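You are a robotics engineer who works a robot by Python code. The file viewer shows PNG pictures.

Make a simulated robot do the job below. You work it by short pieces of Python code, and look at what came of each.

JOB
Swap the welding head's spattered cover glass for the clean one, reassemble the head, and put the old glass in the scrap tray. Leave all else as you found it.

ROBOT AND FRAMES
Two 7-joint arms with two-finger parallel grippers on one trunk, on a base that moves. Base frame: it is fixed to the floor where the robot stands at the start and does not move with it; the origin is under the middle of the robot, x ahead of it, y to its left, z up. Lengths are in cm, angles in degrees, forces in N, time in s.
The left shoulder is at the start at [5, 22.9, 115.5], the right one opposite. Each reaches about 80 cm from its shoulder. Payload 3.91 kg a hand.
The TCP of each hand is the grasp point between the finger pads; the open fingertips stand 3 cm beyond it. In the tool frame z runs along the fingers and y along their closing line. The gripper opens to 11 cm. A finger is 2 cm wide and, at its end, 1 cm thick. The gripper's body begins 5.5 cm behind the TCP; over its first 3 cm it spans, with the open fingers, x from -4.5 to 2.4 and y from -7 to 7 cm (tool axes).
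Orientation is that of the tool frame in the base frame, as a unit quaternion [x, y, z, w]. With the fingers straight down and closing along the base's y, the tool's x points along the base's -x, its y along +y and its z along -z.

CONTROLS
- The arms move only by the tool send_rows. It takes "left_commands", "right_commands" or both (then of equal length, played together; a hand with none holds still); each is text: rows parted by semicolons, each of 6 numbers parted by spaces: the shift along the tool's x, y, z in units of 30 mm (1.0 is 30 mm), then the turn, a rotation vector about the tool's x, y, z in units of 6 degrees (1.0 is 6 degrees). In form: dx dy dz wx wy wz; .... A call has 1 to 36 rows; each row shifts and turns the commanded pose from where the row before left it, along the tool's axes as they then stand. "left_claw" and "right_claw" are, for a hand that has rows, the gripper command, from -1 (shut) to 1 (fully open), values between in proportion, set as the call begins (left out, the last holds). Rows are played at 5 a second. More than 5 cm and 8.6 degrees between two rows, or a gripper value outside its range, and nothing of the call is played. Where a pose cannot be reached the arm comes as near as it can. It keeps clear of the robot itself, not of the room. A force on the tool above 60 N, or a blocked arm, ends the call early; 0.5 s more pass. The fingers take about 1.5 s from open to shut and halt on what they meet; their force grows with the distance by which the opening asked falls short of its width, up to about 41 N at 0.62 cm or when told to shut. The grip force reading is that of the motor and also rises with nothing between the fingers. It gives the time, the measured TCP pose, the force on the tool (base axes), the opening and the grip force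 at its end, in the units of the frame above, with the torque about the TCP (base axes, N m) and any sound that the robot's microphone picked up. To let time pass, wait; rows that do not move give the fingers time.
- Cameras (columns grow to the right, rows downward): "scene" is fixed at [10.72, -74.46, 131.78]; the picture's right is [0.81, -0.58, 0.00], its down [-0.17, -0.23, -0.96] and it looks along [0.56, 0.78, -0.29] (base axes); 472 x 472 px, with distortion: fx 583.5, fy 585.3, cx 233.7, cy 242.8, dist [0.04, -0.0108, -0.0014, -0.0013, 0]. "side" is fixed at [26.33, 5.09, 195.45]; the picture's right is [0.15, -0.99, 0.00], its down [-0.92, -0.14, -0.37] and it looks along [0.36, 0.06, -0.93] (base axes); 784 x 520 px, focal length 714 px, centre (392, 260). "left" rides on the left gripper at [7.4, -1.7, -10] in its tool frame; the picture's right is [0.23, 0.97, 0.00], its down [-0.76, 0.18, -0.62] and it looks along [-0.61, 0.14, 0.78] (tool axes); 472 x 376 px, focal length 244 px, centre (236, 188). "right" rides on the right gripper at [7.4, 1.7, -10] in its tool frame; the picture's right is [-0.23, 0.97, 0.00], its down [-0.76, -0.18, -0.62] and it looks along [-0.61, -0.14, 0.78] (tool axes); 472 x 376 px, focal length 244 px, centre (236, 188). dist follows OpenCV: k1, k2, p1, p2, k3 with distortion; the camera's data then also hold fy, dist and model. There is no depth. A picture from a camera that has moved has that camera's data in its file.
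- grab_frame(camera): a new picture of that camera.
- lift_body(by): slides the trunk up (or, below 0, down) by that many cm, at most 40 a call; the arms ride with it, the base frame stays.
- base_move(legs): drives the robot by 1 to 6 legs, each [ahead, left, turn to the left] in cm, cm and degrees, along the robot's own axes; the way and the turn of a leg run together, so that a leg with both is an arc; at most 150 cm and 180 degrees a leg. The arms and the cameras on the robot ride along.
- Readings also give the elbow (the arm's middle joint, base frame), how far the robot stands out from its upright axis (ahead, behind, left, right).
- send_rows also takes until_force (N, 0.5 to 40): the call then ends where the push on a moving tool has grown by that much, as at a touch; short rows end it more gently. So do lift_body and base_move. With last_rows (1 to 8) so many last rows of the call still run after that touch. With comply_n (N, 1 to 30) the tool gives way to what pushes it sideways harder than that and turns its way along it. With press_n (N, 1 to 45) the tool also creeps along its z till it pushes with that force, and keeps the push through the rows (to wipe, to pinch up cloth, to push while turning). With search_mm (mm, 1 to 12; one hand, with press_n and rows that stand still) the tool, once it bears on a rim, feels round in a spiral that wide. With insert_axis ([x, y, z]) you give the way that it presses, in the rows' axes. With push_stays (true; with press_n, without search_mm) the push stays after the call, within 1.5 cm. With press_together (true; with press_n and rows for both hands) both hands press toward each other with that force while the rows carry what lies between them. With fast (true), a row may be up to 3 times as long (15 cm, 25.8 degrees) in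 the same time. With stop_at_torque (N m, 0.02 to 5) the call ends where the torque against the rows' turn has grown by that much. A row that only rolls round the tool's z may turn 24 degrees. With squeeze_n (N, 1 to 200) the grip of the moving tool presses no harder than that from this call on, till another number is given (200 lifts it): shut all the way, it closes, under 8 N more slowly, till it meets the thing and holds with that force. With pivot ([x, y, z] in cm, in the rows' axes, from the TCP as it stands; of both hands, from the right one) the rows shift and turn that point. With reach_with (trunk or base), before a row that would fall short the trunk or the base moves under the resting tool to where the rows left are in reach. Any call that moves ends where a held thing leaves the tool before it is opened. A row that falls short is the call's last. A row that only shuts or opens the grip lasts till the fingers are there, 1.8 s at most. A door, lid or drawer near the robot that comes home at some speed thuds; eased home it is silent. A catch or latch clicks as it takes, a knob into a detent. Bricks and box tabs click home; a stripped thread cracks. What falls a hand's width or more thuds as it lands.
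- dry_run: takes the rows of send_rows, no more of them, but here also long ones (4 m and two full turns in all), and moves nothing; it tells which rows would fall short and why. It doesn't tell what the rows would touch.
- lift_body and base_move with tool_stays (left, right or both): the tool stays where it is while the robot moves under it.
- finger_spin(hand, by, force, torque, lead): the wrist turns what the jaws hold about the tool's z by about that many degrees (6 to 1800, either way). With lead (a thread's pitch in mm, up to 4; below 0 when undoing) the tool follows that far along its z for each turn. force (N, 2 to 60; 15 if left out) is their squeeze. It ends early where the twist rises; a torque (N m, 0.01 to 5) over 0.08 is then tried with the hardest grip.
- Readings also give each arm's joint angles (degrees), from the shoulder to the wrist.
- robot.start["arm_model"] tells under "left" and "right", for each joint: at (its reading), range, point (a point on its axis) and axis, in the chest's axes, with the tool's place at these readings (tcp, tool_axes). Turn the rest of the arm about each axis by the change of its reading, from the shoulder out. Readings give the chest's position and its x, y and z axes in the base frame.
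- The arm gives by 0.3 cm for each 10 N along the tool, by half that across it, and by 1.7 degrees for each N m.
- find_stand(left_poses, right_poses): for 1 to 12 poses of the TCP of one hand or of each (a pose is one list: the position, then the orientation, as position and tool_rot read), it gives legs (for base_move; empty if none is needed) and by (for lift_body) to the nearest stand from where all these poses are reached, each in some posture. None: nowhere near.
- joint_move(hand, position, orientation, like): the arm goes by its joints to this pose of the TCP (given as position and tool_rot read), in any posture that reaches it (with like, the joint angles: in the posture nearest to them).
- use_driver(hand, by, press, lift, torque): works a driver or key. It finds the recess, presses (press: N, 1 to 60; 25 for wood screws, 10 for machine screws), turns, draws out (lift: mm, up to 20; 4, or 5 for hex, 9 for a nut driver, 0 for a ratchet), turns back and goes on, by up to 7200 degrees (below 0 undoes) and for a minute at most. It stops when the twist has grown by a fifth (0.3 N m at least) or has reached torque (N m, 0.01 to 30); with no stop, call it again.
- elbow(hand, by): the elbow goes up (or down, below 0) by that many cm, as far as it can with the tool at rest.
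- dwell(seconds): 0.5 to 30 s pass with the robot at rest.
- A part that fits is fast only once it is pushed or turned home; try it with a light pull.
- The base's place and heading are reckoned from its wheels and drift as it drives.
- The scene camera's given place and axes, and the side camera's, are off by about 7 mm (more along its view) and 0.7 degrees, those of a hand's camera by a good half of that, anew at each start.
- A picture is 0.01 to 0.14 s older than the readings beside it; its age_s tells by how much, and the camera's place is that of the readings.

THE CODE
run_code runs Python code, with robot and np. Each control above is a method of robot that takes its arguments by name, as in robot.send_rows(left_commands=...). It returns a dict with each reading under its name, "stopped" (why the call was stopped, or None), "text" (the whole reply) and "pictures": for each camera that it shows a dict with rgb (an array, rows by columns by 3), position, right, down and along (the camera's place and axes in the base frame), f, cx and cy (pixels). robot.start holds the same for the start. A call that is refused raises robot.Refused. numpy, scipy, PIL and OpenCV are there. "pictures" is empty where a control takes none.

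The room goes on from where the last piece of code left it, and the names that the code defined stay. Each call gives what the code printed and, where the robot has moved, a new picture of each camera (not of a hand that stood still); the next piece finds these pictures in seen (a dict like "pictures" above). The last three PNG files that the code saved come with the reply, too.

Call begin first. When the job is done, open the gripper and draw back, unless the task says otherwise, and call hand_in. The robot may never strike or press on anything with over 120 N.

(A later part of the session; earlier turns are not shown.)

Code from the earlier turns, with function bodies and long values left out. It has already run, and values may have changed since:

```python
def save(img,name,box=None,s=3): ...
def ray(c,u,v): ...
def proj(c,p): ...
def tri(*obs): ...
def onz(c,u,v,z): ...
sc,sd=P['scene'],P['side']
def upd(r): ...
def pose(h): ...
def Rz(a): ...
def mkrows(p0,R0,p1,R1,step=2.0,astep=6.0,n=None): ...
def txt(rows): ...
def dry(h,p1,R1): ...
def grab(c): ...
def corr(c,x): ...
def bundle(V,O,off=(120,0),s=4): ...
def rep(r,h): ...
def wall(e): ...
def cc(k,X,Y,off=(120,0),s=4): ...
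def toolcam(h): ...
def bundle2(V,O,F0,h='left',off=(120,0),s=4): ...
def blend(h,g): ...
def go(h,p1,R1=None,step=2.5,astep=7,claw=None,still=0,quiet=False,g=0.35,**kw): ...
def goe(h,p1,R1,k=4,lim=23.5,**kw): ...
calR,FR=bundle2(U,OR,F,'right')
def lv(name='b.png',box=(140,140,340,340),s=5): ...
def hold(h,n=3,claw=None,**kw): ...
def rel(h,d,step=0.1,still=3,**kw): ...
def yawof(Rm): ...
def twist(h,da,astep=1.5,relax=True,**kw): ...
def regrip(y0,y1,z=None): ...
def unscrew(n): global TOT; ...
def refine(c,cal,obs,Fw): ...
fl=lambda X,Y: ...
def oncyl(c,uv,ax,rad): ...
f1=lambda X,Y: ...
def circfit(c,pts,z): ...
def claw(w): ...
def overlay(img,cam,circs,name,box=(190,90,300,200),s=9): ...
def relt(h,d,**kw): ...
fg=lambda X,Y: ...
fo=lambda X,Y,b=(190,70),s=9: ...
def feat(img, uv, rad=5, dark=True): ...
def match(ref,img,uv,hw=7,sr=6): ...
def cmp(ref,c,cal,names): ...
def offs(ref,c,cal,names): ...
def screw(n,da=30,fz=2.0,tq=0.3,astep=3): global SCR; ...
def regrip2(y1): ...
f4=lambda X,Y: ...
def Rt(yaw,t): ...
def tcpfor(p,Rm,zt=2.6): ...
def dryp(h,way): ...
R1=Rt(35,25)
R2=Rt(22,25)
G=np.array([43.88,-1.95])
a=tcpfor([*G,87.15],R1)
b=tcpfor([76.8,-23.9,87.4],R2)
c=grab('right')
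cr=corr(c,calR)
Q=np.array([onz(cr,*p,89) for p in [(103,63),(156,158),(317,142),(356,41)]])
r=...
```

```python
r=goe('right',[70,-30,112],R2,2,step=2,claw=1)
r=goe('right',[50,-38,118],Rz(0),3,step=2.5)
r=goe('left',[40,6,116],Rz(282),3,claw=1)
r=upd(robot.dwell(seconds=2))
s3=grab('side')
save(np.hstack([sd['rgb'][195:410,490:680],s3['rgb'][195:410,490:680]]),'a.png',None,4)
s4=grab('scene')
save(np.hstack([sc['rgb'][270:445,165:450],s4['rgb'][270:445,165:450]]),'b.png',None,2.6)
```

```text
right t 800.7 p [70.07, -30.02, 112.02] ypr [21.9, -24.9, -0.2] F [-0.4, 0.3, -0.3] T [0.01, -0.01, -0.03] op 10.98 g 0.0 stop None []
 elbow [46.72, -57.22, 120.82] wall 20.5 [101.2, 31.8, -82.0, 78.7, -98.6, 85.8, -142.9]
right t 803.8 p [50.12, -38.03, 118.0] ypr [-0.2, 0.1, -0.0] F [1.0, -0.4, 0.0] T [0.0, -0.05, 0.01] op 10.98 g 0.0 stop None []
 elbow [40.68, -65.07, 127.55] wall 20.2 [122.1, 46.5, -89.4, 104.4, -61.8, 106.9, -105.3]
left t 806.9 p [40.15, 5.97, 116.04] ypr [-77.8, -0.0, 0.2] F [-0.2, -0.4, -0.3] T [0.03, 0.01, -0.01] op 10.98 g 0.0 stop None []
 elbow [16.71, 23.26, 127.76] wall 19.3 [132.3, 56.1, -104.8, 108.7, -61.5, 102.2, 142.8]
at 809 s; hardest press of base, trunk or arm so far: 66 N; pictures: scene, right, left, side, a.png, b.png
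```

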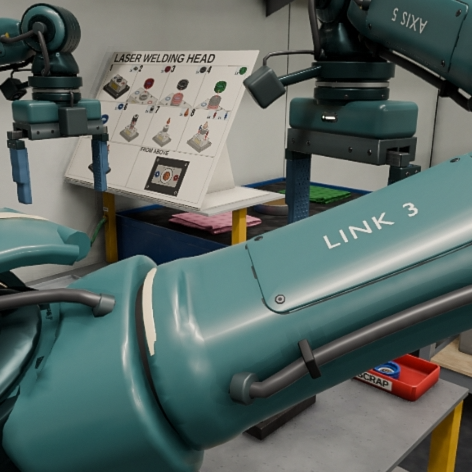

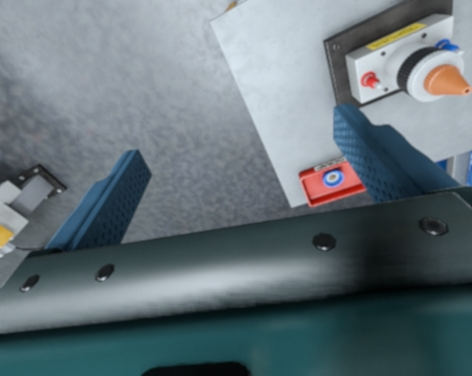

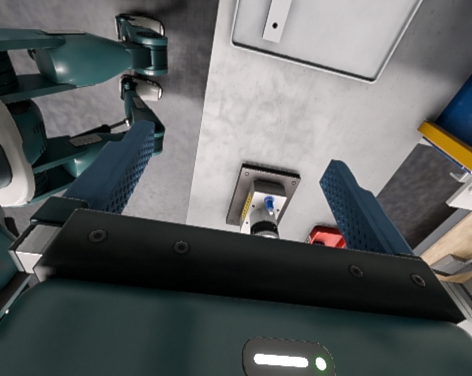

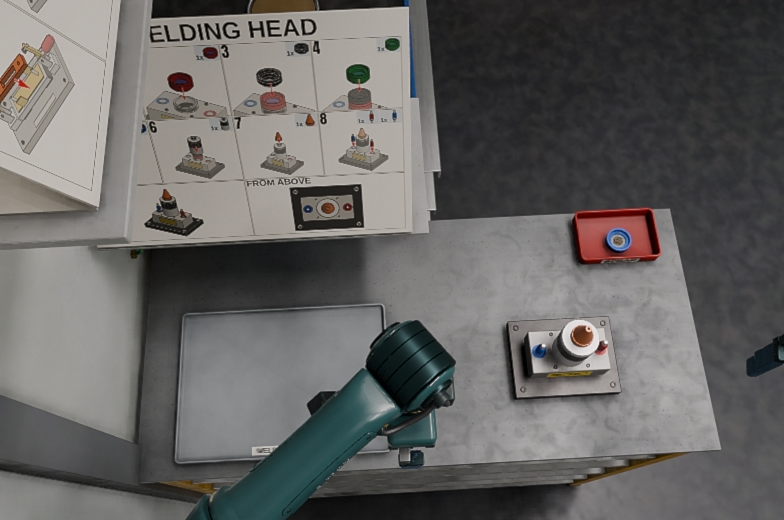

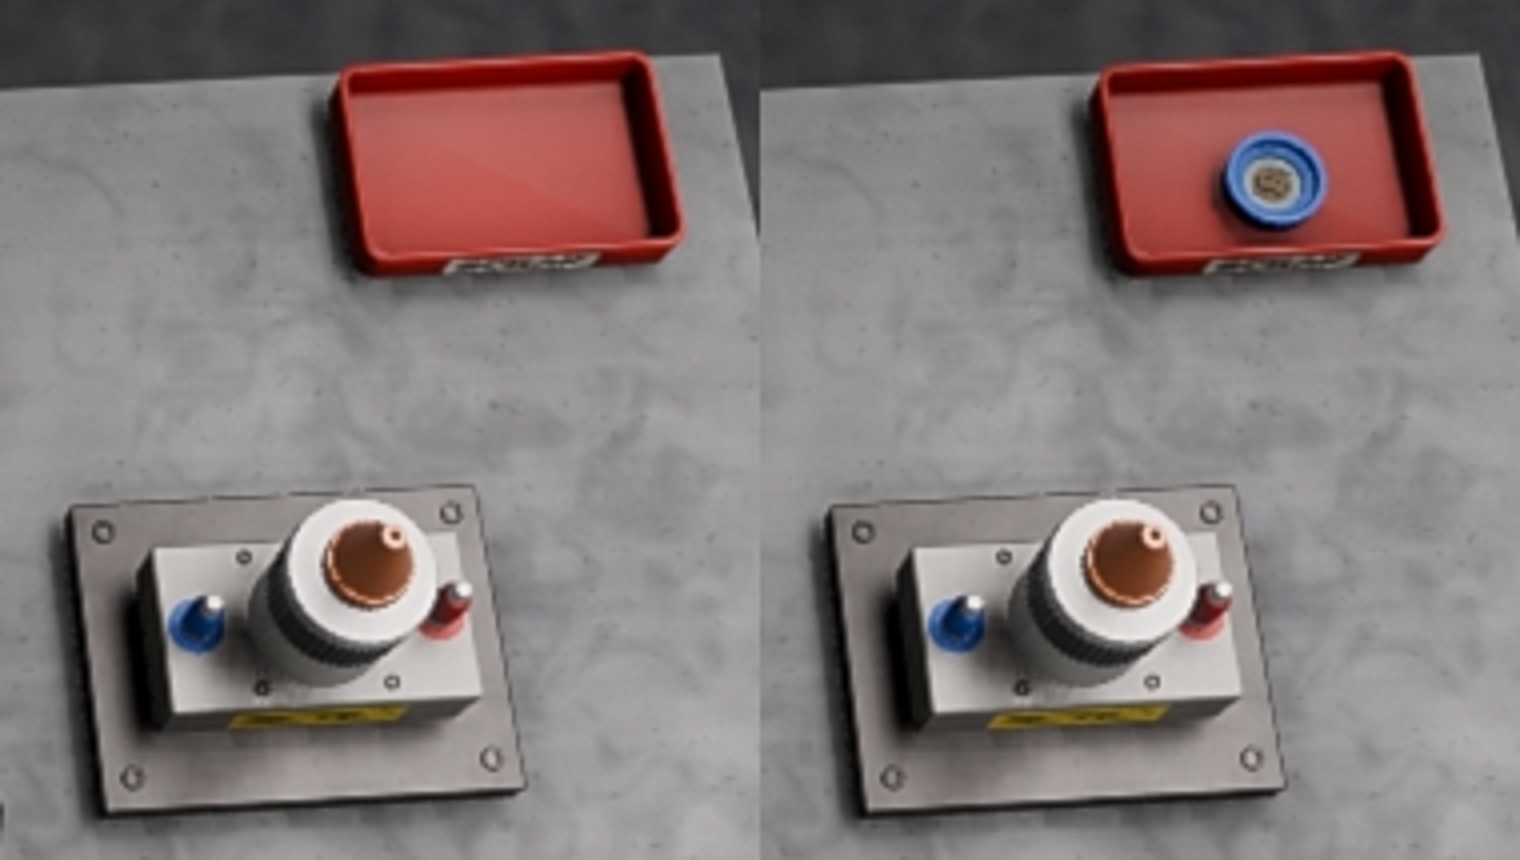

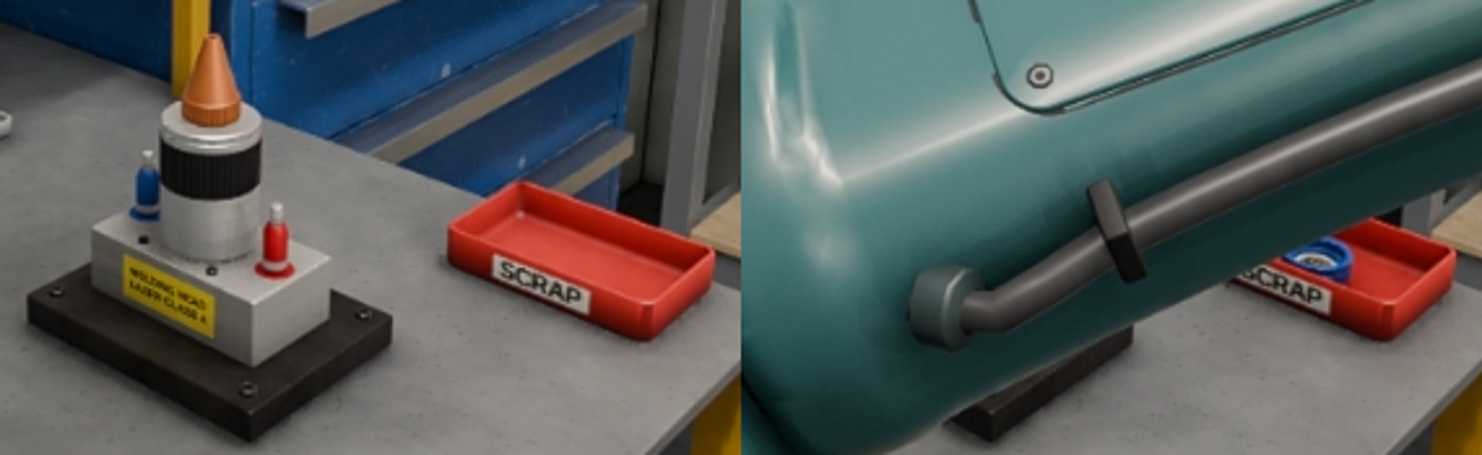

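Request:
hand_in()

```text
Handed in.
```

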